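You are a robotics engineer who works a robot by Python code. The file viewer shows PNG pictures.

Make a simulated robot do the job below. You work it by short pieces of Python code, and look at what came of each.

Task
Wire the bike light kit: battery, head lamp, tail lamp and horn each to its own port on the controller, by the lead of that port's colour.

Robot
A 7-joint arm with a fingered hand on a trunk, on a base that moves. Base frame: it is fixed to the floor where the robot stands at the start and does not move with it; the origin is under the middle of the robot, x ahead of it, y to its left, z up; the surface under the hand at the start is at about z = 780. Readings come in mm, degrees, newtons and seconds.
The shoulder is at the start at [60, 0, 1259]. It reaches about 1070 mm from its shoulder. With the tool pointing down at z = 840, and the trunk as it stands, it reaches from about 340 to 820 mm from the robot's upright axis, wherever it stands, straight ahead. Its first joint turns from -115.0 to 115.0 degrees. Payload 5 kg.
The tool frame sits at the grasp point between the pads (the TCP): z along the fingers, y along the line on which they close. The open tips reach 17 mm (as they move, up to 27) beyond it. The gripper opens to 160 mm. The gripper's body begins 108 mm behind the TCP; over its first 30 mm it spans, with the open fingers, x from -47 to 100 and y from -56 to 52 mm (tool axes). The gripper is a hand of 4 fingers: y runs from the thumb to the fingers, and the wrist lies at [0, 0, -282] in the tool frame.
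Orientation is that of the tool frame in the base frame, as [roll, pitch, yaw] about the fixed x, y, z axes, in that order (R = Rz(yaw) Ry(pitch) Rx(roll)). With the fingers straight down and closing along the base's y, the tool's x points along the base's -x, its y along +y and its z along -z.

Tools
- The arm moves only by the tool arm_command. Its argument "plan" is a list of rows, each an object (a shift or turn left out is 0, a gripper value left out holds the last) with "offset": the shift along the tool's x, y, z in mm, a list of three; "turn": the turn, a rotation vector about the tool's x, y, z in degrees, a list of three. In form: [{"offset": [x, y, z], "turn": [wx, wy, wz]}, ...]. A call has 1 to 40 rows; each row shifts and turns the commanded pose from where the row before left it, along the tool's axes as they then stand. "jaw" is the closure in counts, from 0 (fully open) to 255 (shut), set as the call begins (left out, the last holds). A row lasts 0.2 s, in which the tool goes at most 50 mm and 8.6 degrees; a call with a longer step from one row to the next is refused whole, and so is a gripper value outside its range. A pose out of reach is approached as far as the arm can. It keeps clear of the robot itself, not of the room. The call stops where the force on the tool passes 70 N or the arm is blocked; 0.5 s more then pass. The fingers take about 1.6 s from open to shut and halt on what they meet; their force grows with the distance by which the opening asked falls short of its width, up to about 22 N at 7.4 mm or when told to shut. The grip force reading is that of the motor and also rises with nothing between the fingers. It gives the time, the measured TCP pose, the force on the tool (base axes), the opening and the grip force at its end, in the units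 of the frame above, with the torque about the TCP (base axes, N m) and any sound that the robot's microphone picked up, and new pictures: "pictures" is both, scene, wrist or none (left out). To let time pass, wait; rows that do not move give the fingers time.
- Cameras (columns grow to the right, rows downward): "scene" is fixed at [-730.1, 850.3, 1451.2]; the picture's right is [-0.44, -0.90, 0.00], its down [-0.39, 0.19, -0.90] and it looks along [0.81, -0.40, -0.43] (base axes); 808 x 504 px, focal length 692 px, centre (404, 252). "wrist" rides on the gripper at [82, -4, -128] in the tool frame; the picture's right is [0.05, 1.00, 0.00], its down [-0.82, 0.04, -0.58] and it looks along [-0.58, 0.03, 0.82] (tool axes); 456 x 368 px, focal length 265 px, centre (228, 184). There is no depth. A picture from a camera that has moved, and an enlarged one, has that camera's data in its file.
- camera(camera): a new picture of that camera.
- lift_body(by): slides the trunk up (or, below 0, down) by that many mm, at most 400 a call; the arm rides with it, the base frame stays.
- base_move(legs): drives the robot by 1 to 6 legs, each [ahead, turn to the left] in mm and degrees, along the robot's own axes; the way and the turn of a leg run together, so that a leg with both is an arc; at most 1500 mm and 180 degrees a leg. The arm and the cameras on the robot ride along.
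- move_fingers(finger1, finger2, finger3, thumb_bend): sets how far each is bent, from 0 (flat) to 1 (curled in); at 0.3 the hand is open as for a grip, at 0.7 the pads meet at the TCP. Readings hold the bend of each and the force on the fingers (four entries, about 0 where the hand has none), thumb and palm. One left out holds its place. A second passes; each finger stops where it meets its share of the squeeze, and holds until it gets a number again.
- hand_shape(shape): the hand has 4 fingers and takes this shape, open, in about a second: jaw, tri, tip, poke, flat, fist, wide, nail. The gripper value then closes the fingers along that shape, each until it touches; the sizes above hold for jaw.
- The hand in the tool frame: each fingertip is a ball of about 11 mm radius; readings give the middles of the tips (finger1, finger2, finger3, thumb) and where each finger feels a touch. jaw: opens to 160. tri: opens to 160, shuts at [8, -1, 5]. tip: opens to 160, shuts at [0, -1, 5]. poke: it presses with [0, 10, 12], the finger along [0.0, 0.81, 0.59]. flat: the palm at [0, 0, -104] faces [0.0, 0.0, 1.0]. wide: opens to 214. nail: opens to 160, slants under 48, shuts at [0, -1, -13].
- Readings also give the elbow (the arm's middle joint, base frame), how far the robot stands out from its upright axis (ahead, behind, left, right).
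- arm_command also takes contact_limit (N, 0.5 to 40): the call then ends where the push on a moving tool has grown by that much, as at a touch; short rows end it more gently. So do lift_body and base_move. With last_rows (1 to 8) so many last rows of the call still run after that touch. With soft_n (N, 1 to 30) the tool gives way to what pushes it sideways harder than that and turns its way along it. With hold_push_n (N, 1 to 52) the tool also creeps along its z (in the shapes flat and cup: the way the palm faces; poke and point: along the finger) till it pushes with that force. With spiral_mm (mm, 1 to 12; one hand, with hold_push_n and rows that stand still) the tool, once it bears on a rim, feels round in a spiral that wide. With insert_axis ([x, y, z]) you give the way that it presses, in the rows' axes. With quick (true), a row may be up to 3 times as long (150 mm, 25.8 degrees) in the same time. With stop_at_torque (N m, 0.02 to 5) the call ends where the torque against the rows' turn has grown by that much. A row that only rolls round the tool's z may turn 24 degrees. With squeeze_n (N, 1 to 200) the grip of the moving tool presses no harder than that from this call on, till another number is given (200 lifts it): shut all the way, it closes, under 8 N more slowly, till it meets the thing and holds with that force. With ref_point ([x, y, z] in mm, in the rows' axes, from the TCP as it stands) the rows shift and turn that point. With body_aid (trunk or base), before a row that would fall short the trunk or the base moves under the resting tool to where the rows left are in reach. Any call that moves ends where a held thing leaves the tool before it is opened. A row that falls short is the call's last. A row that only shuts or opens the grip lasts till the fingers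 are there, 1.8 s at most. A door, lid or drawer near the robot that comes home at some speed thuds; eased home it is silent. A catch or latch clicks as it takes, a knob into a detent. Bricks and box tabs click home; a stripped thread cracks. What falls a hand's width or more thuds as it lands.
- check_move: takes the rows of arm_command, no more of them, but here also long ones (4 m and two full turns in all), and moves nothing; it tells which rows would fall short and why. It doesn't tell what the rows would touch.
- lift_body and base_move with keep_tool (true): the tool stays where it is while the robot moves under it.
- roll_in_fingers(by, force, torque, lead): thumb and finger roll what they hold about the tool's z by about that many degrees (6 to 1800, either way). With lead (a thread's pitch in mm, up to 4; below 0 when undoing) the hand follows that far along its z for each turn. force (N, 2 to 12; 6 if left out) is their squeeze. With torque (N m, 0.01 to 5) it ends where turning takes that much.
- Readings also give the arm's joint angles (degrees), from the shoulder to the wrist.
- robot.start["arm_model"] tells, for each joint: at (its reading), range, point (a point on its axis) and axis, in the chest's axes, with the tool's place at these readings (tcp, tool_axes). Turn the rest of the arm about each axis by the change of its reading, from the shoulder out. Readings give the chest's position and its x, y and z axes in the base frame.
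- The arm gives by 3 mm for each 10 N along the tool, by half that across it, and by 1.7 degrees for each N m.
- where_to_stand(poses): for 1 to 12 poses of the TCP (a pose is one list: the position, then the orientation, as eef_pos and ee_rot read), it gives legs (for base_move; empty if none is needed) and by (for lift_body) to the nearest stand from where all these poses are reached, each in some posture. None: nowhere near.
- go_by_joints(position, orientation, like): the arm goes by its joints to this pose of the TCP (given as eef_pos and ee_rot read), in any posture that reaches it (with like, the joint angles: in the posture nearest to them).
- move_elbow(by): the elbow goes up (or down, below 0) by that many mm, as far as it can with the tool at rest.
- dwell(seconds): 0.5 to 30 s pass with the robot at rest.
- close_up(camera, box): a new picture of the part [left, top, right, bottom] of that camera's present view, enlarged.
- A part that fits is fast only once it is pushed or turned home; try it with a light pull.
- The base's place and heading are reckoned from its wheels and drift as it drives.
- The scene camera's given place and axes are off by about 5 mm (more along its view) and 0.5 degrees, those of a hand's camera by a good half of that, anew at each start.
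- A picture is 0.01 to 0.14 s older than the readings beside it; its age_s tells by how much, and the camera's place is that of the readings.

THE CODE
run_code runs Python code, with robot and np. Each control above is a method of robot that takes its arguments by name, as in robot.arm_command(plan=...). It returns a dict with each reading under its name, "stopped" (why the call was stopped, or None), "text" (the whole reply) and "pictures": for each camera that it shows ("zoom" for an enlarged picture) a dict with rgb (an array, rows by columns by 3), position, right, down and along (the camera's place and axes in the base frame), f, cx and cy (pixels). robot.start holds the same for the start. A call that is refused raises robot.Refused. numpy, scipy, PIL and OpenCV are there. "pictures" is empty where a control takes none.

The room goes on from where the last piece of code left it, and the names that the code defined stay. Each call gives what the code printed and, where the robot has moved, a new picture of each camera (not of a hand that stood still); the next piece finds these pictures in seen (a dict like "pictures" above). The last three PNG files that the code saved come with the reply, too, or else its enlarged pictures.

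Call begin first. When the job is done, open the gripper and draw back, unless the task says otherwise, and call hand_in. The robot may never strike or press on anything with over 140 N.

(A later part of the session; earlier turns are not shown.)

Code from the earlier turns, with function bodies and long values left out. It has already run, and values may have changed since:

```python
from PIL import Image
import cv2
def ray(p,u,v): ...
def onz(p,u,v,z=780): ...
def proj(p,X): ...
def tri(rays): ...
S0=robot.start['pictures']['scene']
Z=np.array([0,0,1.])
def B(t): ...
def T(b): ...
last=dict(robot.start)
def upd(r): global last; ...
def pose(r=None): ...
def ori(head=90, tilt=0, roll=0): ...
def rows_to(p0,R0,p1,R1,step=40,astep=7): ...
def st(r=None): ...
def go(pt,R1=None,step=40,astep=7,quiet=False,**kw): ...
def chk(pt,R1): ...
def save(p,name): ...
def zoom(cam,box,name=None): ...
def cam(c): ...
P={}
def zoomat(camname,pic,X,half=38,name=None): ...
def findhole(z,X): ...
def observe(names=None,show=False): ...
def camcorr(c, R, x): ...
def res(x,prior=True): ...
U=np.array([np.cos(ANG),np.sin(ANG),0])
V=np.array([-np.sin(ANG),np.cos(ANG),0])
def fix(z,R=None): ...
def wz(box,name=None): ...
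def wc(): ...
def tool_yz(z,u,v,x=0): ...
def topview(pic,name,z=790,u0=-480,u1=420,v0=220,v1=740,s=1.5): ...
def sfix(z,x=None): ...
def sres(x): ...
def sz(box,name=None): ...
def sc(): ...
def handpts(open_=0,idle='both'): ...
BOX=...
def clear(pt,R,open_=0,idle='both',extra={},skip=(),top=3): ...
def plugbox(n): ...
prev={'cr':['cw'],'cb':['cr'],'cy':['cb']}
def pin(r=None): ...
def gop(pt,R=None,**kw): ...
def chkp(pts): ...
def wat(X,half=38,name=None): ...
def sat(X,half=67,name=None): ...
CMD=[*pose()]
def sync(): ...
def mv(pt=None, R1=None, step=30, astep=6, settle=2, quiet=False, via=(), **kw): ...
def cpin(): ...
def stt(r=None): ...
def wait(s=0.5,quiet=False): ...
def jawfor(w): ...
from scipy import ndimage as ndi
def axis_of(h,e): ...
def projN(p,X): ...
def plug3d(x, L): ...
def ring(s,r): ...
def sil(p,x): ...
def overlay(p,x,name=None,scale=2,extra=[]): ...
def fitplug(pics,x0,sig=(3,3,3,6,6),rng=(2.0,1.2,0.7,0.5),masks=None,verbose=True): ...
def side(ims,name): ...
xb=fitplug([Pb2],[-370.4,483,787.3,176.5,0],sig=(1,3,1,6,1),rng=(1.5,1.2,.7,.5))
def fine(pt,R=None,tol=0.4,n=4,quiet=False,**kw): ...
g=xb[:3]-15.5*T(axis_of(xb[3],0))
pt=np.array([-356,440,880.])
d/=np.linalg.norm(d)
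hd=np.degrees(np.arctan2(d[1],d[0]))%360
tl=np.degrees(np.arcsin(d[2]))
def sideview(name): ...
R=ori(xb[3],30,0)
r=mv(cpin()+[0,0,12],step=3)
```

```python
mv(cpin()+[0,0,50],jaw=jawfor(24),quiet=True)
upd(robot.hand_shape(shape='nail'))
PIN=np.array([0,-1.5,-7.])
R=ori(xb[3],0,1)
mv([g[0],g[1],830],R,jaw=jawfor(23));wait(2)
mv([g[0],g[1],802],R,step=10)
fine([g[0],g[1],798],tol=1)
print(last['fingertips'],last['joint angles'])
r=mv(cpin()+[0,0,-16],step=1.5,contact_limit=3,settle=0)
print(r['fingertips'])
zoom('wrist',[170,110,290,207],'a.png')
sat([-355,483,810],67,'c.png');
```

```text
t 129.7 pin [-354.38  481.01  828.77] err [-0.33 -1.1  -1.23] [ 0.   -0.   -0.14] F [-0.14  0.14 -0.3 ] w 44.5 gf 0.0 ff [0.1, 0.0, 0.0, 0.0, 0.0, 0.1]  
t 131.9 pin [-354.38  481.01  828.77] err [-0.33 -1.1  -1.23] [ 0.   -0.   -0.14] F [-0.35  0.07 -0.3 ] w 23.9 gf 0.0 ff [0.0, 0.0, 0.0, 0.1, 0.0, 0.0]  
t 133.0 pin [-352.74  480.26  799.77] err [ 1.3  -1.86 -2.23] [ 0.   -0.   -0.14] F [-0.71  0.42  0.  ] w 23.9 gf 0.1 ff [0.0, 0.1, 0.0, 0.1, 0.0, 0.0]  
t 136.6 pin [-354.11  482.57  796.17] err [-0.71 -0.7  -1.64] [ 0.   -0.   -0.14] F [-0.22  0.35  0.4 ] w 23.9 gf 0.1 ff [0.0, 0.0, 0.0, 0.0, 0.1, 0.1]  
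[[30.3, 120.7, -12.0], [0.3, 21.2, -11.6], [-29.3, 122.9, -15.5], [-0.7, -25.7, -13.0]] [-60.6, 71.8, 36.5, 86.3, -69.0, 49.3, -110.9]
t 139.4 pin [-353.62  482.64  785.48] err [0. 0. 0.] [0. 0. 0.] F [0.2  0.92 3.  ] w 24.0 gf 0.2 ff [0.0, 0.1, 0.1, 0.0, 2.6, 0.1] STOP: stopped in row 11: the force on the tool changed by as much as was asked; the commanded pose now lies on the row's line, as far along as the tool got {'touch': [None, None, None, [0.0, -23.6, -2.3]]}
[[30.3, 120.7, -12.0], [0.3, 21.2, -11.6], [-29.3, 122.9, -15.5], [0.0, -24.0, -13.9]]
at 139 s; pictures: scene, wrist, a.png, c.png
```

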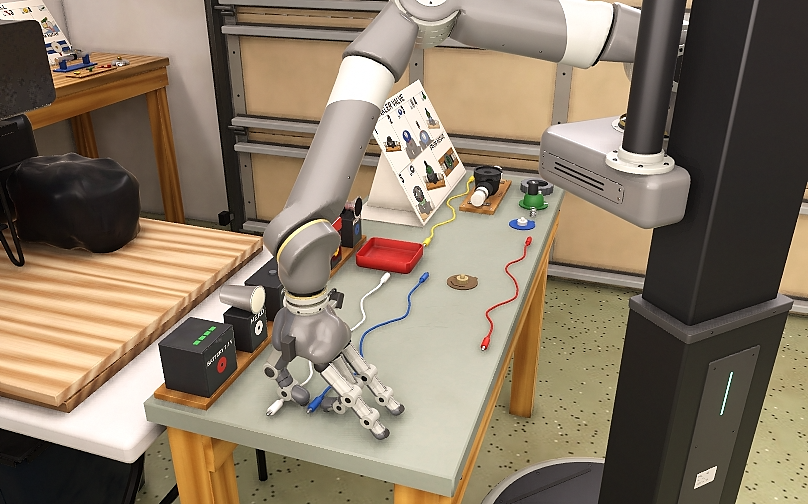

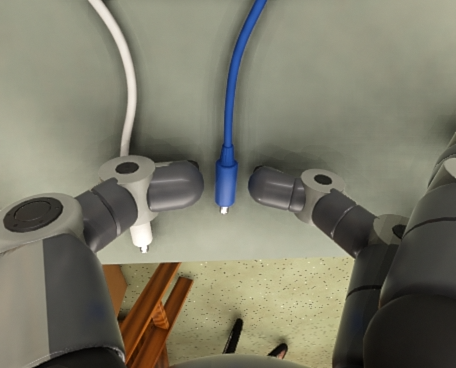

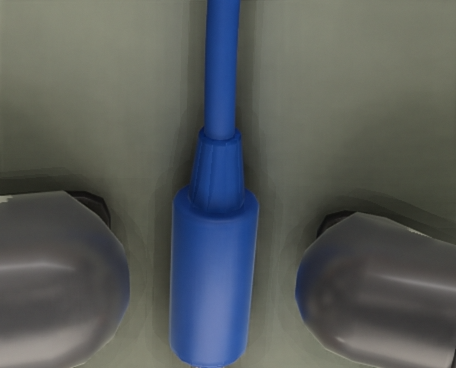

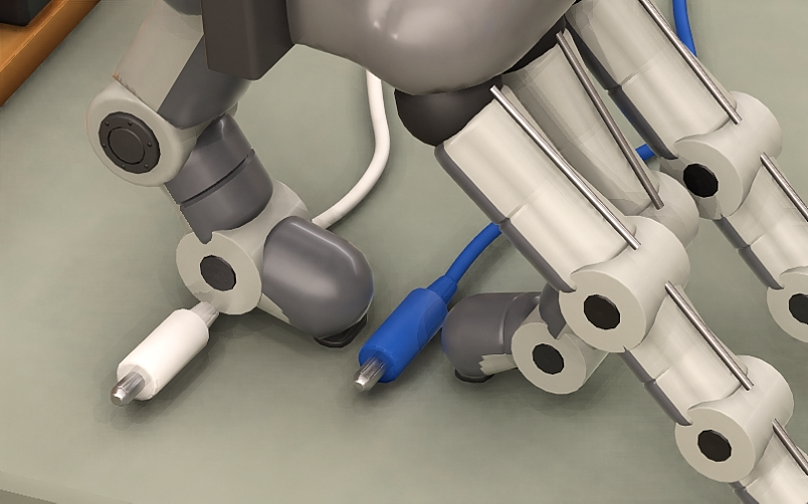

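```python
r=upd(robot.arm_command(plan=[{}]*8,jaw=255,squeeze_n=5,hold_push_n=3));stt();print(r['fingertips'])
CMD[0],CMD[1]=pose()
zoom('wrist',[170,130,290,227],'a.png')
r=mv(cpin()+[0,0,30],step=6)
wait(1);print(last['fingertips'])
zoom('wrist',[170,130,290,227],'b.png')
sat([-355,483,810],67,'c.png');
```

```text
t 142.1 pin [-352.94  480.46  788.44] err [ 0.66 -2.33  3.  ] [-1.2   0.09  0.  ] F [ 0.17 -2.12  5.8 ] w 5.1 gf 4.5 ff [2.1, 4.0, 3.6, 0.1, 4.1, 0.0]  {'touch': [[30.3, 109.7, 6.0], [-0.5, 3.7, -9.3], [-29.7, 108.5, 6.1], [-0.6, -7.3, -10.4]]}
[[29.3, 109.8, -2.9], [-0.8, 11.6, -12.6], [-30.1, 108.9, -3.6], [0.3, -17.0, -14.2]]
t 143.6 pin [-353.63  482.23  815.57] err [-0.66  1.9  -2.9 ] [ 1.09 -0.18  0.  ] F [ 0.22 -0.35  0.2 ] w 5.1 gf 4.5 ff [0.0, 4.0, 0.0, 0.0, 4.1, 0.1]  {'touch': [None, [-0.3, 4.0, -8.7], None, [-0.5, -6.4, -9.6]]}
t 144.8 pin [-353.41  482.3   815.67] err [-0.45  1.97 -2.8 ] [ 1.09 -0.18  0.  ] F [ 0.57 -0.28  0.8 ] w 5.1 gf 5.6 ff [0.0, 4.1, 0.1, 0.0, 4.0, 0.1]  {'touch': [None, [-0.6, 4.0, -9.0], None, [-0.6, -7.1, -9.2]]}
[[29.5, 107.0, -1.3], [-0.8, 11.6, -12.6], [-30.1, 100.3, 2.5], [0.3, -17.0, -14.2]]
at 145 s; pictures: scene, wrist, a.png, b.png, c.png
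```

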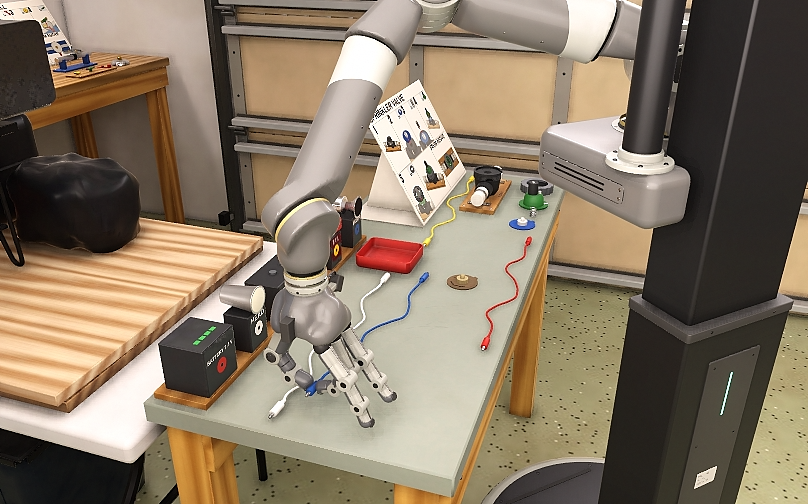

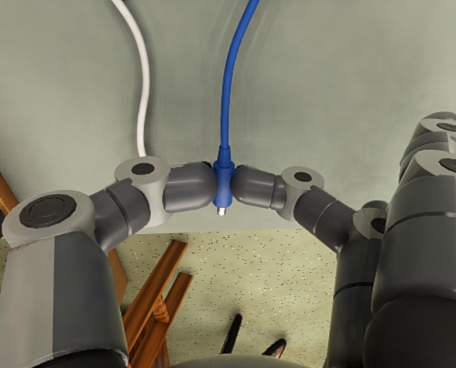

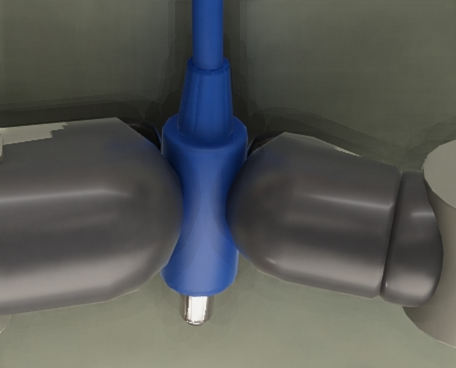

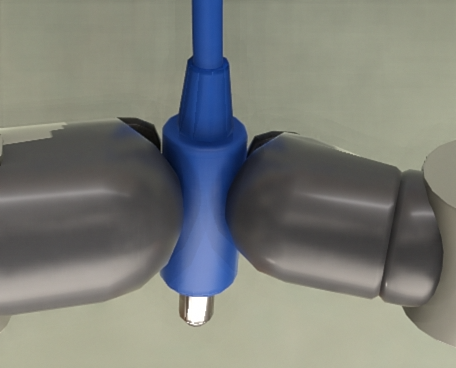

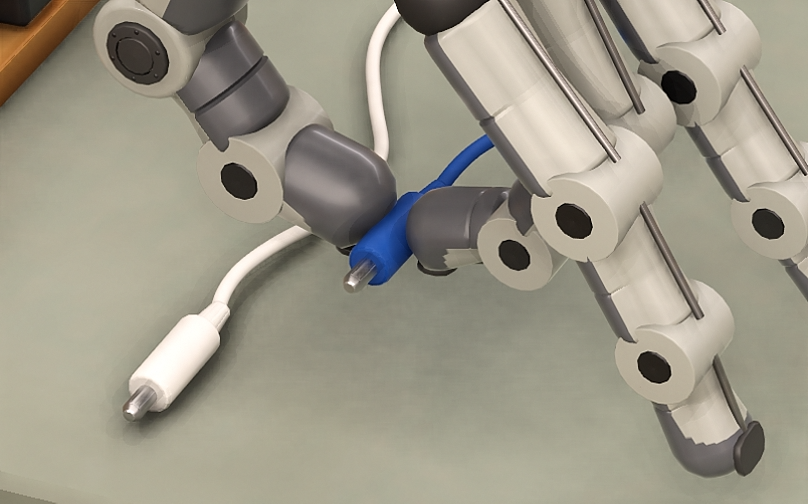

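```python
def show():
    r=last;print(r['shape'],r['fingertips'],'w',r['grip_width'],'gf',r['grip_force'],r['finger forces'],r.get('touch'))
for sq in [10,200]:
    r=mv(squeeze_n=sq,settle=5,quiet=True);wait(1,True);show()
zoom('wrist',[170,130,290,227],'a.png')
r=upd(robot.move_fingers(finger1=0,finger3=0));show()
wait(2,True);show()
zoom('wrist',[170,130,290,227],'b.png')
sat([-355,483,810],67,'c.png');
```

```text
nail [[29.8, 106.6, -0.1], [0.1, 10.4, -12.5], [-29.6, 94.9, 4.3], [-0.4, -16.8, -13.5]] w 4.6 gf 10.4 [0.0, 7.7, 0.0, 0.1, 7.7, 0.0] [None, [-0.3, 3.8, -10.0], None, [0.5, -7.2, -9.6]]
nail [[30.7, 103.6, 0.5], [0.1, 10.4, -12.5], [-29.6, 94.9, 4.3], [-0.4, -16.8, -13.5]] w 2.6 gf 22.3 [0.0, 16.9, 0.0, 0.0, 16.8, 0.1] [None, [-0.1, 4.0, -7.8], None, [-0.5, -7.2, -10.6]]
fingers [[30.7, 103.6, 0.5], [0.1, 10.4, -12.5], [-30.4, 121.5, -11.8], [-0.4, -16.8, -13.5]] w 108.8 gf 16.8 [0.1, 16.9, 0.0, 0.0, 16.9, 0.0] [None, [0.0, 3.9, -9.2], None, [-0.4, -7.1, -9.7]]
fingers [[30.7, 103.6, 0.5], [0.1, 10.4, -12.5], [-30.3, 121.9, -12.4], [-0.4, -16.8, -13.5]] w 108.8 gf 17.1 [0.1, 17.0, 0.1, 0.0, 16.9, 0.0] [None, [0.2, 3.9, -9.6], None, [0.2, -6.5, -9.6]]
at 152 s; pictures: scene, wrist, a.png, b.png, c.png
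```

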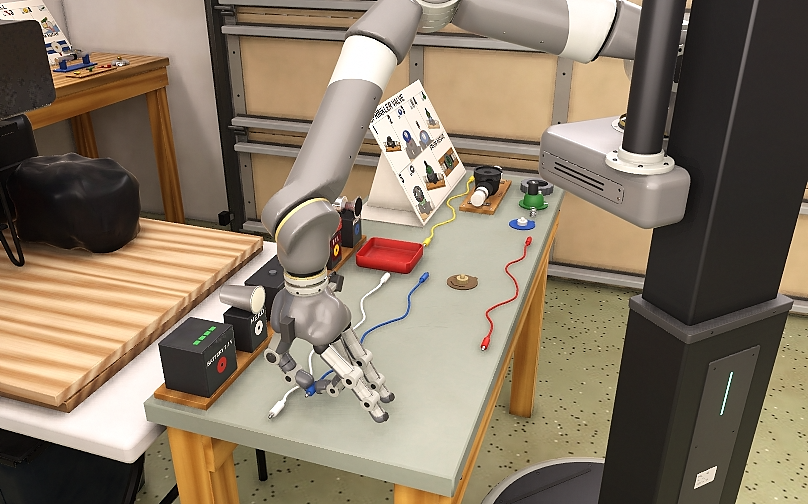

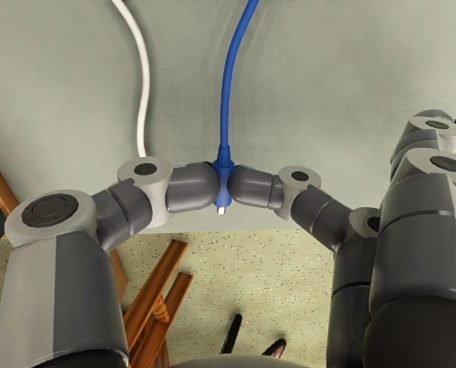

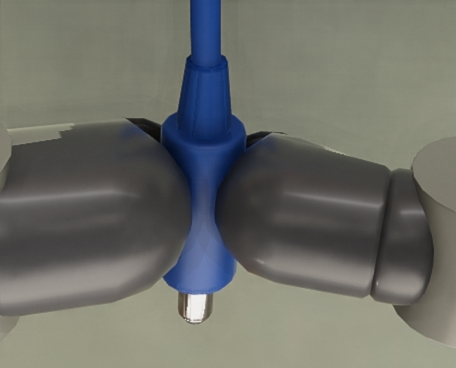

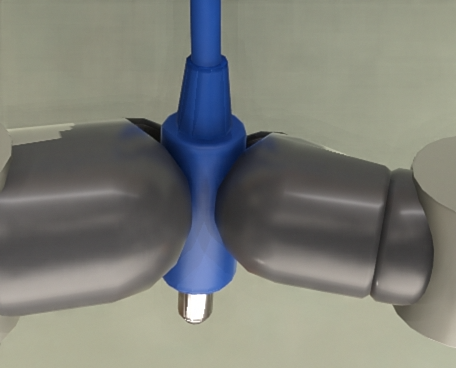

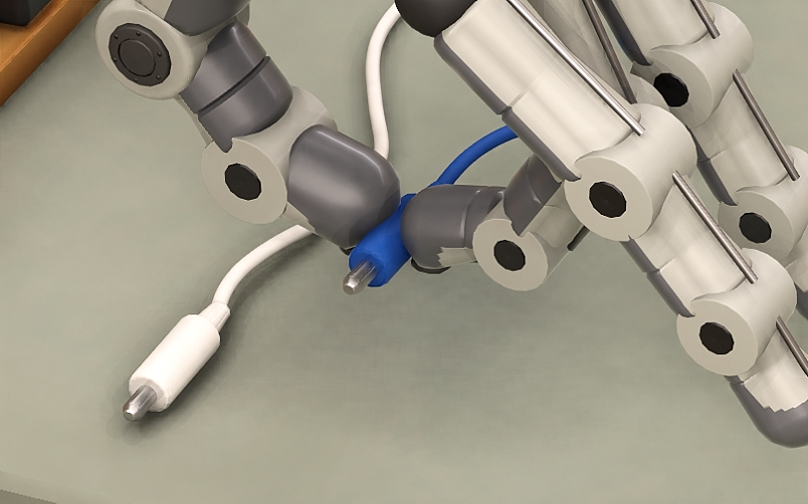

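```python
def handpts(open_=0,idle='rel'):
    o=open_
    ch=[('f2',[([0,11+o,-12.5],11),([0,37+o*.95,-20.5],11.5),([0,61+o*.6,-56],12.5),([0,38,-108],13)]),
        ('th',[([0,-17-o,-14],12),([0,-42-o*.95,-21],13.5),([0,-67-o*.6,-56.5],15.5),([0,-36,-108],15.5)])]
    for nm,x in(('f1',30),('f3',-30)):
        if idle in('both','sq') or nm=='f1':ch.append((nm,[([x,100,2.5],11),([x,87,-20],11.5),([x,68,-56],12.5),([x,38,-108],13)]))
        if idle in('both','rel'):ch.append((nm,[([x,122,-12.5],11),([x,105,-31],11.5),([x,79,-62],12.5),([x,38,-108],13)]))
    ch.append(('palm',[([-22,28,-133],26),([25,28,-133],26),([10,-30,-133],27),([-10,-30,-133],27),([0,0,-160],40),([0,0,-200],32),([0,0,-290],50)]))
    ch.append(('palm',[([-48,0,-140],10),([-48,0,-165],10)]))
    ch.append(('cam',[([60,-4,-130],10),([88,-4,-130],20)]))
    pts=[];rs=[];nm_=[]
    for nm,c in ch:
        for (a,ra),(b,rb) in zip(c[:-1],c[1:]):
            for t in np.linspace(0,1,7):
                pts.append(np.array(a)*(1-t)+np.array(b)*t);rs.append(ra*(1-t)+rb*t);nm_.append(nm)
    return np.array(pts),np.array(rs),nm_
# finer obstacles: the card as a slanted stack, lamp and horn as stacked slabs
BOX.pop('card',None)
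for i in range(14):
    z0=780+20*i;BOX[f'card{i}']=[345,800,528+i*20*0.5,725,z0,z0+20]
for nm,c,rad,v0 in(('lamp',(-249,885.5),25.5,633),('horn',(191.4,887),26,634)):
    BOX.pop(nm,None)
    for i,a in enumerate(np.radians([15,30,45,60,75])):
        BOX[f'{nm}{i}']=[c[0]-rad*np.cos(a)-1,c[0]+rad*np.cos(a)+1,v0,710,c[1]-rad*np.sin(a)-1,c[1]+rad*np.sin(a)+1]
BOX['board'][5]=795;BOX['tray'][5]=809
def orirev(head,tilt,roll):
    # plug points along tool +x
    return ori(head+180,-tilt,-roll)
def scan(n,tl,d=17,rev=False,idle='rel',rolls=range(-60,75,5),extra=None,op=2):
    res_=[]
    for rl in rolls:
        R=(orirev if rev else ori)(90,tl,rl);pt=T(P[n])+[0,-d,0]-T(R@[0,-1.5,-6])
        c=clear(pt,R,op,idle,extra={k:plugbox(k) for k in (prev.get(n,[]) if extra is None else extra)},top=1)[0];res_.append((c[0],rl,c[1],c[2]))
    return sorted(res_,reverse=True)[:3]
for n in ['dr','dw','cw','cr','cb','cy','dy','db']:
    for tl in (0,12,25):
        print(n,tl,scan(n,tl),'REV',scan(n,tl,rev=True)[:1])
```

```text
dr 0 [(3.4, 10, 'bat', 'th'), (3.3, 15, 'hbox', 'th'), (3.3, 5, 'bat', 'th')] REV [(1.7, -45, 'lamp0', 'f1')]
dr 12 [(6.4, 30, 'bat', 'th'), (6.4, 25, 'bat', 'th'), (6.4, 20, 'bat', 'th')] REV [(5.5, -45, 'board', 'th')]
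dr 25 [(8.2, 40, 'bat', 'th'), (8.2, 35, 'bat', 'th'), (8.2, 30, 'bat', 'th')] REV [(7.2, -45, 'board', 'th')]
dw 0 [(1.1, 25, 'bat', 'f3'), (0.3, 30, 'lamp0', 'f2'), (-0.4, 35, 'lamp0', 'f2')] REV [(-4.3, -35, 'lamp3', 'f1')]
dw 12 [(6.5, 25, 'hbox', 'th'), (5.5, 30, 'lamp1', 'f2'), (4.4, 35, 'lamp2', 'f2')] REV [(-1.8, -35, 'lamp3', 'f1')]
dw 25 [(8.2, 30, 'hbox', 'th'), (8.2, 25, 'hbox', 'th'), (7.4, 35, 'lamp2', 'f2')] REV [(3.1, -30, 'ctl', 'f1')]
cw 0 [(1.3, 45, 'ctl', 'th'), (-6.5, 50, 'ctl', 'palm'), (-6.7, 40, 'lamp4', 'f3')] REV [(-11.1, -30, 'lamp4', 'palm')]
cw 12 [(6.4, 45, 'board', 'th'), (3.8, 50, 'board', 'th'), (1.6, 55, 'board', 'th')] REV [(2.1, -35, 'lamp4', 'palm')]
cw 25 [(7.9, 45, 'board', 'th'), (5.7, 50, 'board', 'th'), (5.0, 40, 'lamp3', 'f3')] REV [(8.2, -35, 'ctl', 'th')]
cr 0 [(1.5, 45, 'ctl', 'th'), (1.5, 40, 'ctl', 'th'), (1.5, 35, 'ctl', 'th')] REV [(-9.6, -40, 'lamp1', 'palm')]
cr 12 [(6.6, 45, 'ctl', 'th'), (6.6, 40, 'ctl', 'th'), (6.6, 35, 'ctl', 'th')] REV [(-1.2, -50, 'cw', 'th')]
cr 25 [(8.4, 40, 'ctl', 'th'), (8.4, 35, 'ctl', 'th'), (8.4, 30, 'ctl', 'th')] REV [(-0.6, -50, 'lamp3', 'cam')]
cb 0 [(2.4, 30, 'ctl', 'th'), (2.3, 25, 'ctl', 'th'), (0.5, 35, 'tail', 'palm')] REV [(-4.1, -50, 'ctl', 'palm')]
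cb 12 [(6.5, 40, 'ctl', 'th'), (6.5, 35, 'ctl', 'th'), (6.5, 30, 'ctl', 'th')] REV [(1.4, -55, 'cr', 'th')]
cb 25 [(8.3, 45, 'board', 'th'), (8.3, 40, 'ctl', 'th'), (8.3, 35, 'ctl', 'th')] REV [(2.1, -55, 'cr', 'th')]
cy 0 [(0.2, 30, 'tail', 'th'), (0.2, 25, 'tail', 'th'), (-3.0, 20, 'ctl', 'f3')] REV [(-6.5, -50, 'ctl', 'palm')]
cy 12 [(6.4, 40, 'ctl', 'th'), (6.4, 35, 'ctl', 'th'), (6.4, 30, 'ctl', 'th')] REV [(1.5, -55, 'board', 'th')]
cy 25 [(8.1, 40, 'ctl', 'th'), (8.1, 35, 'ctl', 'th'), (8.1, 30, 'ctl', 'th')] REV [(2.7, -55, 'cb', 'th')]
dy 0 [(1.0, 25, 'horn0', 'th'), (-2.3, 20, 'ctl', 'f3'), (-5.9, 30, 'horn3', 'palm')] REV [(0.3, -45, 'horn0', 'f1')]
dy 12 [(4.8, 25, 'tray', 'th'), (3.5, 20, 'ctl', 'f3'), (1.1, 30, 'tray', 'th')] REV [(4.2, -50, 'board', 'th')]
dy 25 [(6.9, 20, 'tail', 'th'), (3.3, 25, 'tray', 'th'), (-0.5, 30, 'tray', 'th')] REV [(6.1, -45, 'tail', 'f1')]
db 0 [(-7.3, 30, 'tail', 'f3'), (-16.6, 25, 'tail', 'f3'), (-16.9, 35, 'card12', 'palm')] REV [(4.2, 0, 'hornb', 'th')]
db 12 [(4.9, 35, 'horn2', 'f2'), (4.3, 40, 'horn2', 'f2'), (1.7, 45, 'card8', 'palm')] REV [(6.5, 15, 'hornb', 'th')]
db 25 [(6.6, 35, 'tray', 'th'), (4.3, 40, 'tray', 'th'), (3.2, 30, 'tail', 'f3')] REV [(8.2, 10, 'hornb', 'th')]
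at 152 s; pictures: none, as the robot has not moved
```

```python
R=ori(185,0,8)
mv([-335,345,815],R,step=20)
show()
mv([-335,345,796],ori(185,0,5),step=8)
r=mv(cpin()+[0,0,-14],step=1.5,contact_limit=2,settle=0)
r=mv(jaw=jawfor(24),settle=5);show()
mv(cpin()+[0,0,50],step=10);show()
```

```text
t 154.4 pin [-336.65  347.3   810.16] err [-1.62  2.41 -4.88] [ 0.93 -0.32 -0.14] F [-0.15  0.42  0.5 ] w 108.8 gf 16.3 ff [0.0, 16.7, 0.0, 0.0, 16.7, 0.0]  {'touch': [None, [0.3, 4.5, -8.6], None, [0.4, -6.7, -8.5]]}
fingers [[30.7, 103.6, 0.5], [0.1, 10.4, -12.5], [-30.3, 121.9, -12.4], [0.1, -14.2, -13.9]] w 108.8 gf 16.3 [0.0, 16.7, 0.0, 0.0, 16.7, 0.0] [None, [0.3, 4.5, -8.6], None, [0.4, -6.7, -8.5]]
t 155.4 pin [-336.04  347.52  791.47] err [-1.03  2.63 -4.56] [ 0.91 -0.02  0.26] F [-0.63 -0.22 -0.4 ] w 108.7 gf 17.0 ff [0.1, 16.5, 0.1, 0.0, 16.5, 0.0]  {'touch': [None, [0.3, 3.6, -9.1], None, [0.1, -6.8, -8.6]]}
t 156.9 pin [-335.57  349.44  789.27] err [0. 0. 0.] [0. 0. 0.] F [-0.34 -0.92  0.2 ] w 116.0 gf 16.6 ff [0.1, 16.4, 0.0, 0.1, 16.5, 0.1] STOP: stopped in row 5: the force on the tool changed by as much as was asked; the commanded pose now lies on the row's line, as far along as the tool got {'touch': [None, [-0.3, 3.8, -9.4], None, [0.8, -6.6, -8.5]]}
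t 159.5 pin [-335.71  349.4   789.39] err [-0.14 -0.    0.1 ] [0.3  0.03 0.  ] F [-0.63 -0.36 -0.3 ] w 23.9 gf 0.0 ff [0.0, 0.0, 0.1, 0.0, 0.0, 0.0]  
nail [[29.6, 125.3, -14.5], [0.4, 23.6, -11.3], [-29.9, 124.6, -14.6], [0.2, -24.9, -14.4]] w 23.9 gf 0.0 [0.0, 0.0, 0.1, 0.0, 0.0, 0.0] None
t 161.0 pin [-334.13  347.16  838.49] err [ 1.44 -2.25 -0.8 ] [0.3  0.03 0.1 ] F [-0.07  0.07 -0.4 ] w 23.9 gf 0.1 ff [0.0, 0.0, 0.0, 0.0, 0.1, 0.0]  
nail [[29.6, 125.3, -14.5], [0.4, 23.6, -11.3], [-29.9, 124.6, -14.6], [0.2, -24.9, -14.4]] w 23.9 gf 0.1 [0.0, 0.0, 0.0, 0.0, 0.1, 0.0] None
at 161 s; pictures: scene, wrist
```

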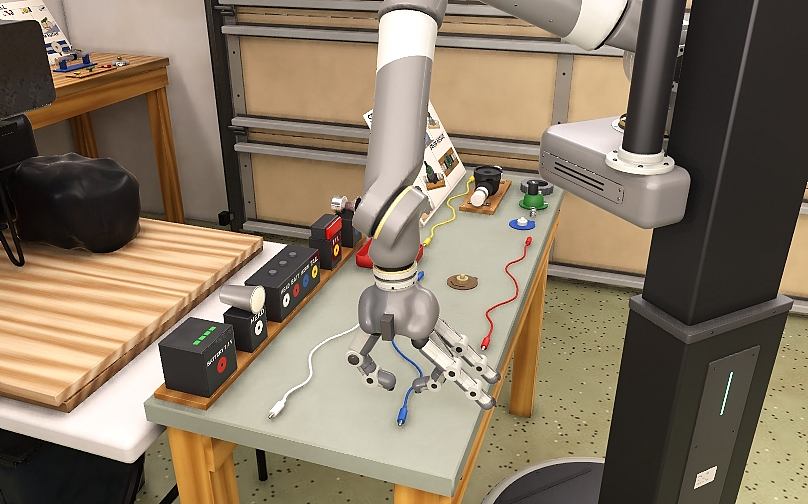

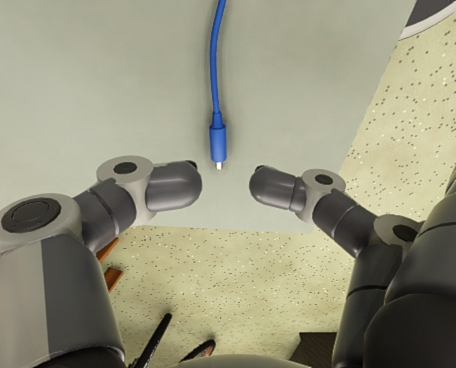

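```python
sync()
TILT=18
mv([-384,530,835],ori(178,TILT,2),via=[([-335,347,860],None),([-384,530,860],ori(178,TILT,2))]);wait(0.5)
def colmask(p,col):
    hsv=cv2.cvtColor(p['rgb'],cv2.COLOR_RGB2HSV).astype(int);h,s_,v=hsv[...,0],hsv[...,1],hsv[...,2]
    if col=='b':return (h>100)&(h<125)&(s_>80)&(v>50)
    if col=='r':return ((h<8)|(h>170))&(s_>110)&(v>70)
    if col=='y':return (h>18)&(h<32)&(s_>130)&(v>110)
    if col=='w':return (v>205)&(s_<35)
def initplug(p,col,guess,z=786.5):
    # thick blob of the colour on the bench plane, nearest to the guess (pinch point, heading)
    s=4;u0,v1=guess[0]-50,guess[1]+50
    uu,vv=np.meshgrid(u0+np.arange(100*s)/s,v1-np.arange(100*s)/s)
    q=projN(p,(uu[...,None]*U+vv[...,None]*V+z*Z).reshape(-1,3)).reshape(100*s,100*s,2).astype(np.float32)-0.5
    m=cv2.remap(colmask(p,col).astype(np.float32),q[...,0],q[...,1],cv2.INTER_LINEAR)
    best=None
    for h in np.arange(guess[2]-30,guess[2]+31,2.):
        k=np.zeros((161,161),np.float32);a=np.array([np.cos(np.radians(h)),-np.sin(np.radians(h))]);yy,xx=np.mgrid[-80:81,-80:81]/s
        al=xx*a[0]+yy*a[1];ac=np.abs(-xx*a[1]+yy*a[0])
        k[(np.abs(al)<18)&(ac<10)]=-0.6;k[(np.abs(al)<14.5)&(ac<6.2)]=1;k[(al<-14.5)&(ac<4)]=0
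        rsp=cv2.filter2D(m,-1,k,borderType=cv2.BORDER_CONSTANT);i=np.unravel_index(rsp.argmax(),rsp.shape)
        if best is None or rsp[i]>best[0]:best=(rsp[i],uu[i],vv[i],h)
    _,u,v,h=best
    return np.array([u+12.7*np.cos(np.radians(h)),v+12.7*np.sin(np.radians(h)),z,h,0])
def lookplug(col,guess,name='a.png',half=50):
    p=wat([guess[0],guess[1],786.5],half)
    x0=initplug(p,col,guess);print('init',x0)
    x=fitplug([p],x0,sig=(3,3,0.5,6,0.7),rng=(1.5,1.0,.7,.5))
    overlay(p,x,name);return x
xw=lookplug('w',[-384,533,178])
```

```text
t 163.9 pin [-385.9   529.95  836.01] err [-1.87 -0.05  1.  ] [-0.01 -0.29 -0.09] F [-0.79  0.77 -0.6 ] w 24.1 gf 0.1 ff [0.0, 0.0, 0.0, 0.1, 0.0, 0.0]  
t 164.4 pin [-385.68  529.46  835.51] err [-1.65 -0.54  0.5 ] [-0.01 -0.29 -0.09] F [0.77 0.93 0.  ] w 24.1 gf 0.1 ff [0.0, 0.0, 0.0, 0.0, 0.0, 0.1]  
init [-405.38  531.58  786.5   174.      0.  ]
fit [-403.8   531.93  787.3   176.81   -0.49] med resid mm [0.14]
at 164 s; pictures: scene, wrist, a.png
```

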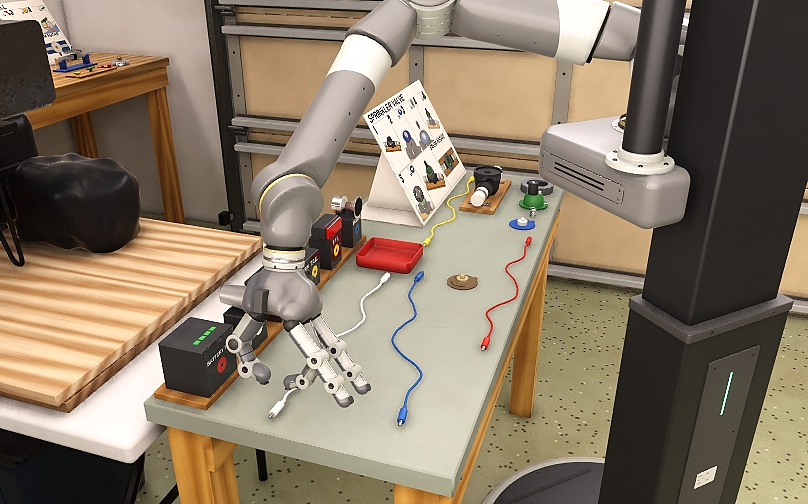

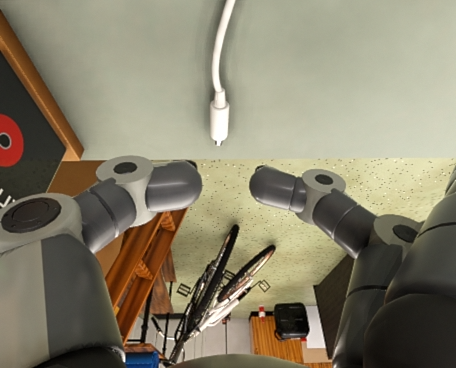

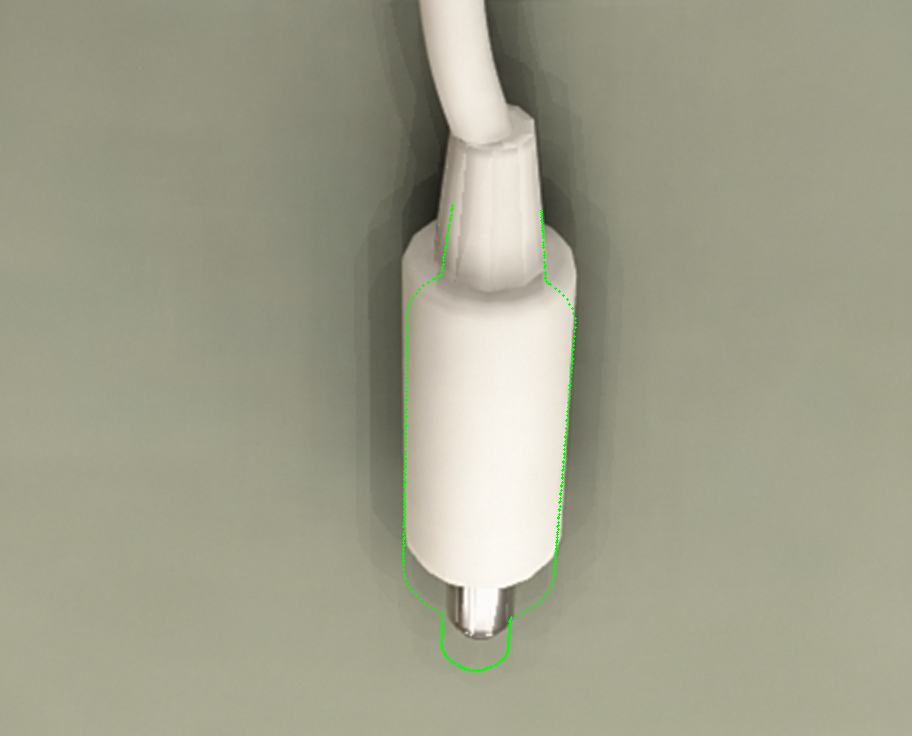

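```python
def edgescore(p,x,L=None,mask=None):
    lab=cv2.GaussianBlur(cv2.cvtColor(p['rgb'],cv2.COLOR_RGB2LAB).astype(np.float32),(0,0),1.0)
    L,q,n,m=sil(p,x)
    if mask is not None:
        k=mask(L,q);L,q,n=L[k],q[k],n[k]
    # even weights along the contour
    dd=np.linalg.norm(q[:,None]-q[None],axis=2);w=1/(dd<4).sum(1)
    def score(xx):
        qq=projN(p,plug3d(xx,L))-0.5
        a=np.stack([ndi.map_coordinates(lab[...,c],[qq[:,1]+1.5*n[:,1],qq[:,0]+1.5*n[:,0]],order=1,mode='nearest')-ndi.map_coordinates(lab[...,c],[qq[:,1]-1.5*n[:,1],qq[:,0]-1.5*n[:,0]],order=1,mode='nearest') for c in range(3)],-1)
        return (np.sqrt(np.linalg.norm(a,axis=1))*w).sum()/w.sum()
    return score
def lookplug(col,guess,name='a.png',half=50,z=787):
    global LP
    p=LP=wat([guess[0],guess[1],z],half)
    x0=initplug(p,col,guess,z)
    f=edgescore(p,x0);a=T(axis_of(x0[3],0));b=np.array([-a[1],a[0],0]);best=(-1,)
    for da in np.arange(-9,9.1,0.5):
        for db in np.arange(-1.5,1.6,0.3):
            for dh in (-4,-2,0,2,4):
                x=x0.copy();x[:3]+=a*da+b*db;x[3]+=dh;s_=f(x)
                if s_>best[0]:best=(s_,x)
    print('init',x0,best)
    x=fitplug([p],best[1],sig=(3,3,0.5,6,0.7),rng=(1.0,.7,.5))
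    overlay(p,x,name);return x
xw=lookplug('w',[-384,533,178])
```

```text
init [-405.44  529.81  787.    182.      0.  ] (np.float64(7.105057140433047), array([-400. ,  531.5,  787. ,  178. ,    0. ]))
fit [-398.68  531.53  788.24  177.93   -0.3 ] med resid mm [0.07]
at 164 s; pictures: a.png
```

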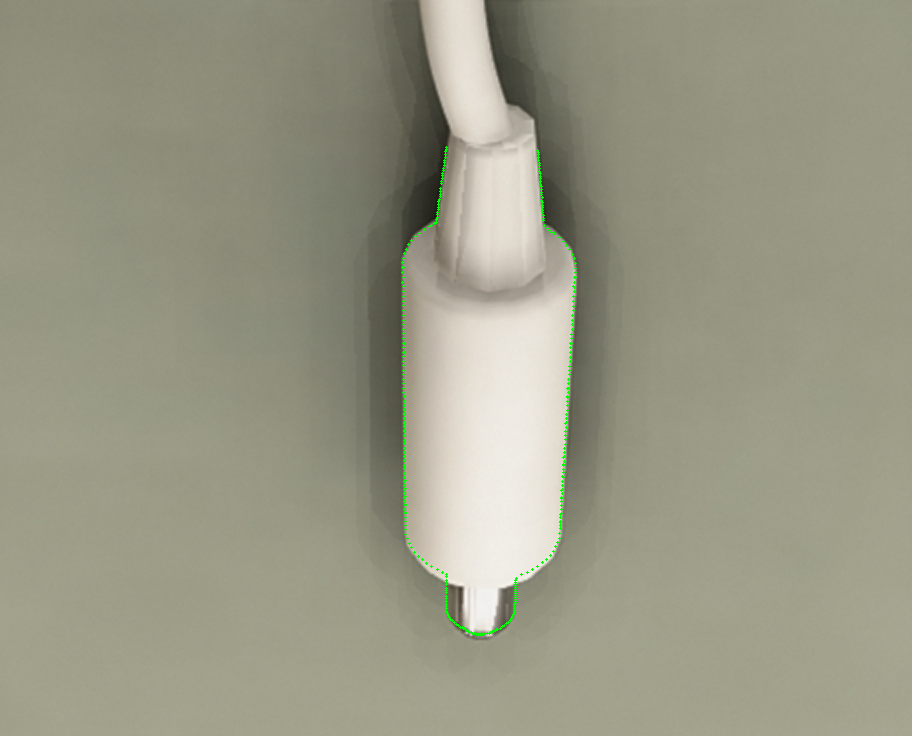

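```python
PROF=[(9.5,1.7),(8.2,2.75),(0,2.75),(0,5.5),(-0.6,6.08),(-25.4,6.08),(-26,5.5),(-26,4.1),(-35.8,2.95)]
xw=fitplug([LP],xw-[1.5,0,1.5,0,0],sig=(3,3,0.3,6,0.5),rng=(1.0,.7,.5))
def descend(x,back=16.5,tilt=TILT,roll=2,rev=False):
    a=T(axis_of(x[3],0));g=x[:3]-back*a
    R=(orirev if rev else ori)(x[3],tilt,roll)
    off=T(R@(PIN-np.array([0,-1.5,-13.])))
    g=np.array([g[0]+off[0],g[1]+off[1],0])
    mv([g[0],g[1],806],R,step=10,quiet=True)
    e=g[:2]-pin()[:2]
    mv(cpin()+[e[0],e[1],797-pin()[2]],step=4,quiet=True)
    e=g[:2]-pin()[:2]
    r=mv(cpin()+[e[0]*1.2,e[1]*1.2,-15],step=1.5,contact_limit=3.5,settle=0)
    print('off target',pin()[:2]-g[:2]);show()
descend(xw)
zoom('wrist',[170,130,290,227],'a.png')
r=mv(jaw=jawfor(2.5),squeeze_n=6,settle=8);wait(1);show()
zoom('wrist',[170,130,290,227],'b.png')
sat(pin()+[0,0,20],67,'c.png');
```

```text
fit [-400.01  531.56  786.89  177.94   -0.95] med resid mm [0.06]
t 168.8 pin [-384.31  533.15  787.51] err [0. 0. 0.] [0. 0. 0.] F [0.2  0.92 1.2 ] w 23.8 gf 0.0 ff [0.2, 0.0, 0.1, 0.1, 1.6, 0.0] STOP: stopped in row 9: the force on the tool changed by as much as was asked; the commanded pose now lies on the row's line, as far along as the tool got {'touch': [None, None, None, [8.0, -16.4, -2.2]]}
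off target [1.08 2.32]
nail [[29.6, 125.3, -14.5], [-0.2, 23.0, -11.3], [-29.9, 124.6, -14.6], [-0.5, -24.2, -14.3]] w 23.8 gf 0.0 [0.2, 0.0, 0.1, 0.1, 1.6, 0.0] [None, None, None, [8.0, -16.4, -2.2]]
t 171.9 pin [-384.37  529.5   787.7 ] err [-0.03 -3.75  0.2 ] [-0.87 -0.26 -0.03] F [ 0.86 -1.26  4.1 ] w 4.1 gf 6.1 ff [3.9, 4.8, 0.0, 0.0, 4.5, 0.1]  {'touch': [[32.8, 118.5, -1.5], [-2.8, 3.6, -4.4], None, [-1.6, -8.2, -5.7]]}
t 172.9 pin [-384.37  529.5   787.7 ] err [-0.03 -3.75  0.2 ] [-0.87 -0.26 -0.03] F [-0.49 -0.78  4.5 ] w 4.1 gf 6.5 ff [4.0, 4.6, 0.1, 0.0, 4.5, 0.1]  {'touch': [[32.9, 118.9, -1.9], [-3.9, 3.1, -4.8], None, [-2.2, -7.5, -6.3]]}
nail [[30.0, 119.6, -9.9], [0.4, 11.3, -11.4], [-29.9, 94.9, 4.2], [-0.8, -16.7, -13.5]] w 4.1 gf 6.5 [4.0, 4.6, 0.1, 0.0, 4.5, 0.1] [[32.9, 118.9, -1.9], [-3.9, 3.1, -4.8], None, [-2.2, -7.5, -6.3]]
at 173 s; pictures: scene, wrist, a.png, b.png, c.png
```

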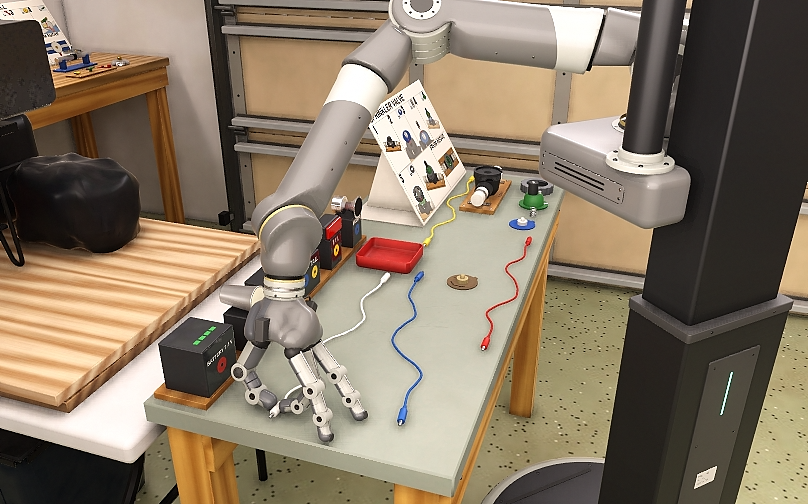

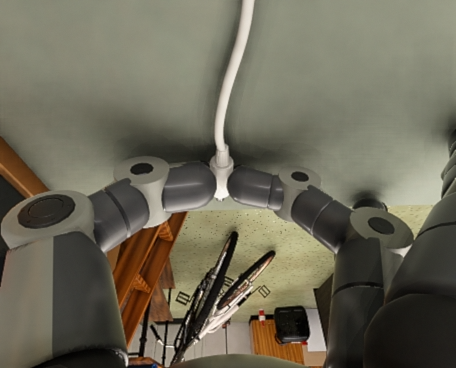

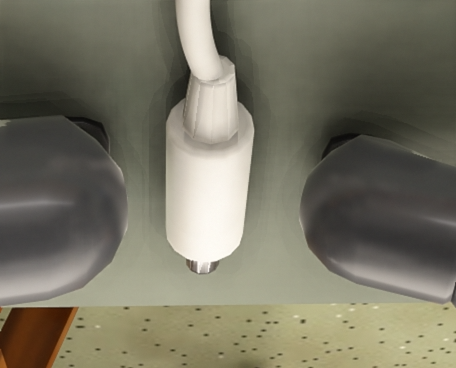

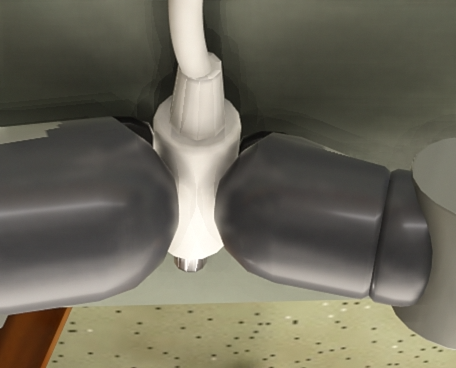

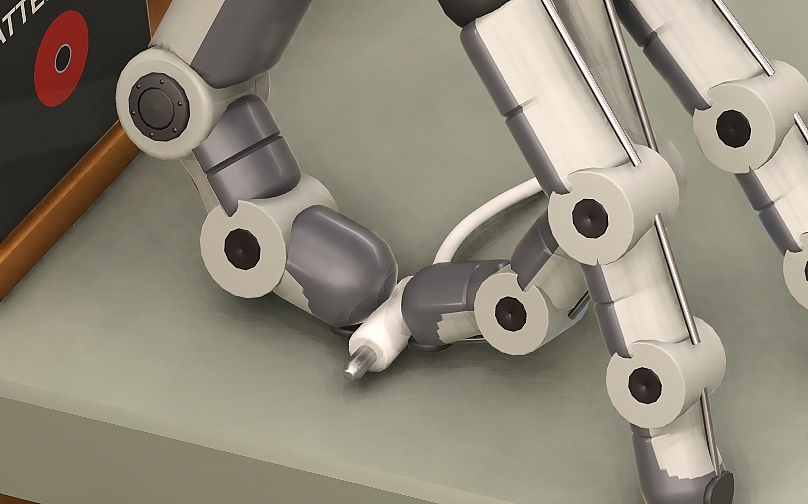

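```python
r=mv(cpin()+[0,0,25],step=5);wait(0.5);show()
zoom('wrist',[185,140,265,205],'a.png')
r=mv(jaw=255,squeeze_n=200,settle=6);wait(1);show()
H1=wz([185,140,265,205],'b.png')
H2=sat(pin()+[0,0,10],67,'c.png');
```

```text
t 174.5 pin [-385.5   532.51  813.01] err [-1.19 -0.65  0.5 ] [-0.1   0.   -0.07] F [-0.42 -0.15 -0.3 ] w 3.2 gf 2.9 ff [0.0, 2.5, 0.0, 0.0, 2.6, 0.0]  {'touch': [None, [-4.3, 3.5, -4.1], None, [-3.6, -7.7, -3.5]]}
t 175.0 pin [-385.5   532.51  813.01] err [-1.19 -0.65  0.5 ] [-0.1   0.   -0.07] F [ 0.57 -0.7  -0.7 ] w 3.0 gf 3.2 ff [0.0, 2.8, 0.1, 0.2, 2.8, 0.1]  {'touch': [None, [-4.0, 2.8, -3.2], None, [-4.3, -7.9, -2.7]]}
nail [[29.3, 109.8, -4.5], [-0.5, 11.1, -11.4], [-29.4, 110.4, -3.7], [-0.8, -16.7, -13.5]] w 3.0 gf 3.2 [0.0, 2.8, 0.1, 0.2, 2.8, 0.1] [None, [-4.0, 2.8, -3.2], None, [-4.3, -7.9, -2.7]]
t 176.6 pin [-385.43  532.58  813.01] err [-1.12 -0.58  0.5 ] [-0.1   0.   -0.07] F [ 0.08 -0.64 -0.2 ] w 2.5 gf 9.9 ff [0.0, 8.0, 0.0, 0.0, 8.0, 0.0]  {'touch': [None, [-5.7, 2.7, -1.8], None, [-3.7, -8.5, -1.5]]}
t 177.6 pin [-385.43  532.58  812.91] err [-1.12 -0.58  0.4 ] [-0.1   0.   -0.07] F [-0.06 -0.92 -0.5 ] w 2.5 gf 10.0 ff [0.0, 8.0, 0.1, 0.1, 8.0, 0.0]  {'touch': [None, [-4.1, 2.9, -1.2], None, [-4.0, -8.0, -1.7]]}
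nail [[30.1, 94.7, 3.2], [-0.5, 11.1, -11.4], [-29.2, 95.6, 4.5], [-0.8, -16.7, -13.5]] w 2.5 gf 10.0 [0.0, 8.0, 0.1, 0.1, 8.0, 0.0] [None, [-4.1, 2.9, -1.2], None, [-4.0, -8.0, -1.7]]
at 178 s; pictures: scene, wrist, a.png, b.png, c.png
```

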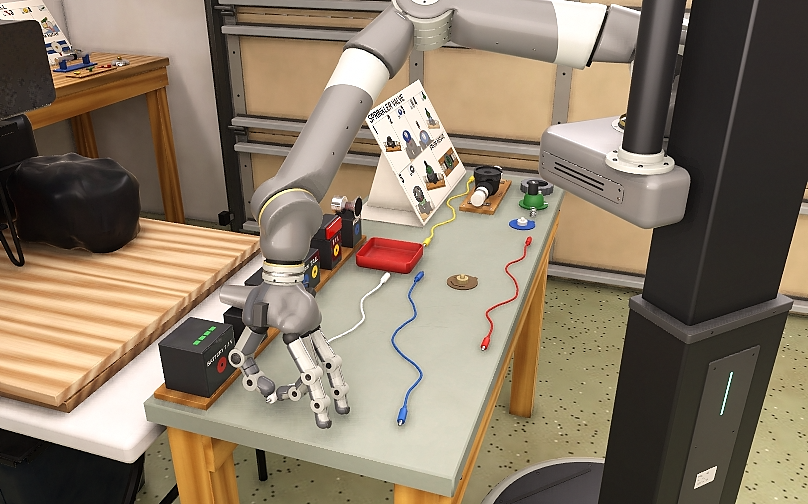

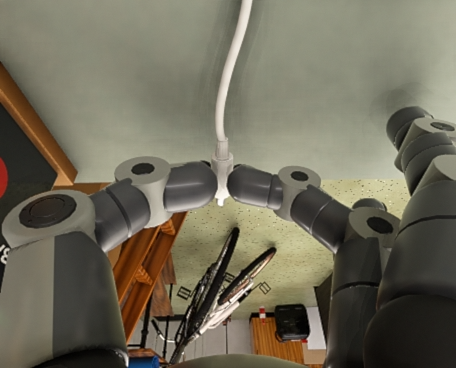

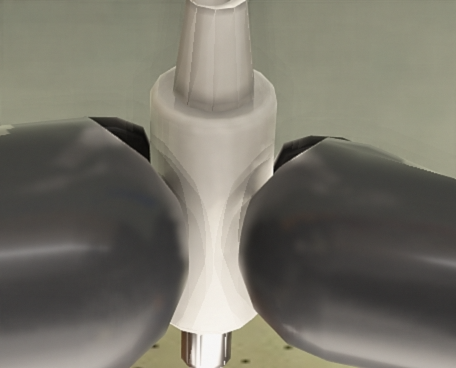

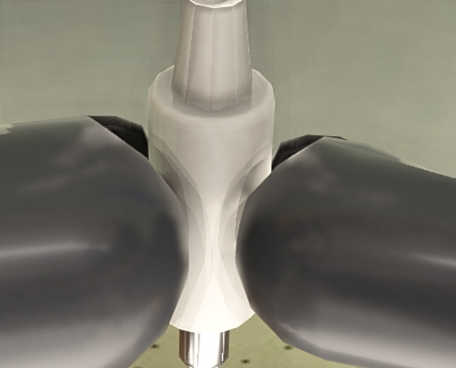

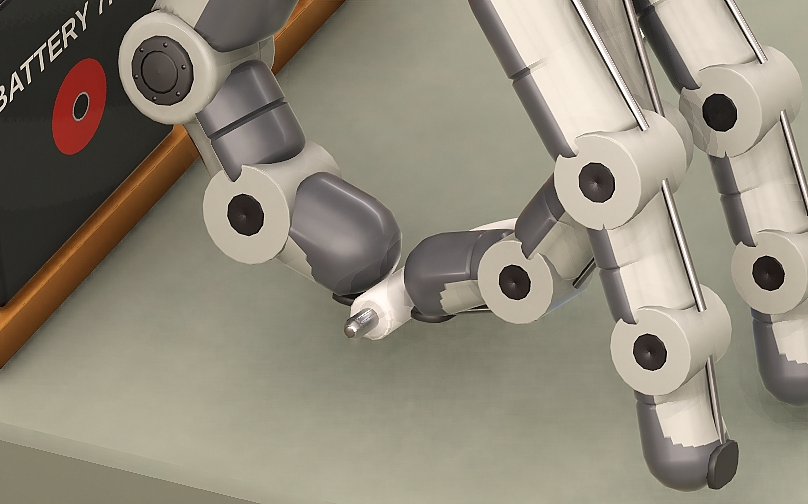

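```python
def occmask(p,margin=1.5):
    pts,rs,nm=handpts(0,'both');pp,R=pose()
    extra=np.array([[x,y,-1.5] for x in(-4,0,4) for y in(-16,-12,9,13)]);
    pts=np.vstack([pts,extra]);rs=np.concatenate([rs,np.full(len(extra),3.0)])
    W=pp+pts@R.T;z=(W-p['position'])@p['along'];k=z>30
    q=projN(p,W[k]);rr=(rs[k]+margin)*p['f']/z[k]
    return lambda L,qq:(np.linalg.norm(qq[:,None]-q[None],axis=2)>rr[None]).all(1)
def inhand(x):
    p,R=pose();return R.T@(B(x[:3])-p),R.T@axis_of(x[3],x[4])
def fromhand(h):
    p,R=pose();a=T(R@h[1]);return np.array([*T(p+R@h[0]),np.degrees(np.arctan2(a[1],a[0]))%360,np.degrees(np.arcsin(a[2]))])
X1,e=tri([ray(H1,204,357),ray(H2,349,331)]);print(T(X1),e)
x0=np.array([*(T(X1)-9.5*T(axis_of(178,10))),178,10])
m1=occmask(H1)
x=fitplug([H1],x0,sig=(3,3,3,6,10),rng=(1.5,1,.7,.5),masks=[m1])
print(inhand(x))
side([overlay(H1,x,scale=1.4),overlay(H2,x,scale=1)[:,200:600]],'a.png')
```

```text
[-411.66  533.27  816.94] [0.6228102499592216, 0.6228102499594054]
fit [-403.76  532.48  814.65  177.9    18.87] med resid mm [0.06]
(array([-17.96,  -0.64,  -3.06]), array([-1.  ,  0.01, -0.02]))
at 178 s; pictures: a.png
```

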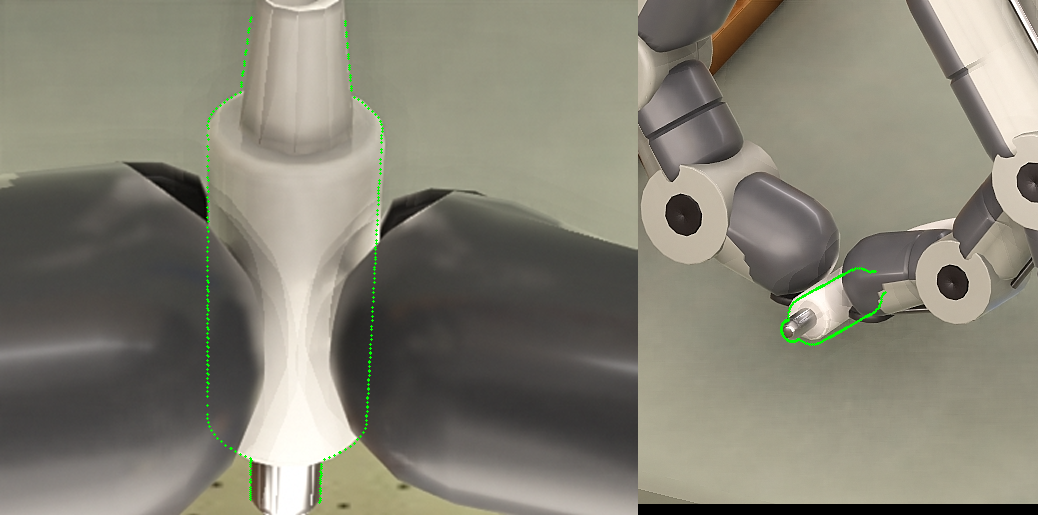

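```python
def setdown(pt,head,roll=6,tilt=0,rev=False):
    R=(orirev if rev else ori)(head,tilt,roll)
    mv([pt[0],pt[1],812],R,step=15,quiet=True)
    mv(cpin()+[0,0,798-pin()[2]],step=5,quiet=True)
    mv(cpin()+[0,0,-14],step=1.5,contact_limit=2,settle=0)
    mv(jaw=jawfor(24),settle=6,quiet=True)
    mv(cpin()+[0,0,45],step=10,quiet=True);sync()
setdown([-375,530],178)
mv([-375,530,835],ori(178,7,0));wait(0.5)
xw=lookplug('w',[-378,530,178])
```

```text
t 182.1 pin [-375.41  528.53  792.41] err [0. 0. 0.] [0. 0. 0.] F [0.21 0.5  0.8 ] w 1.4 gf 14.1 ff [0.1, 11.6, 0.0, 0.0, 12.0, 0.0] STOP: stopped in row 7: the force on the tool changed by as much as was asked; the commanded pose now lies on the row's line, as far along as the tool got {'touch': [None, [-4.7, 4.3, -2.3], None, [-4.5, -7.4, -2.2]]}
t 187.7 pin [-374.46  529.54  834.64] err [ 0.55 -0.51 -0.35] [-0.4   0.01  0.31] F [-0.07  0.35  0.3 ] w 23.5 gf 0.0 ff [0.0, 0.1, 0.0, 0.1, 0.0, 0.0]  
t 188.2 pin [-374.46  529.4   834.64] err [ 0.55 -0.65 -0.35] [-0.4   0.01  0.31] F [-0.43  0.42  0.4 ] w 23.5 gf 0.0 ff [0.0, 0.0, 0.0, 0.0, 0.0, 0.0]  
init [-393.67  528.89  787.    176.      0.  ] (np.float64(7.433094603546608), array([-391.65,  529.05,  787.  ,  178.  ,    0.  ]))
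fit [-391.12  529.02  787.31  178.49   -1.11] med resid mm [0.06]
at 188 s; pictures: scene, wrist, a.png
```

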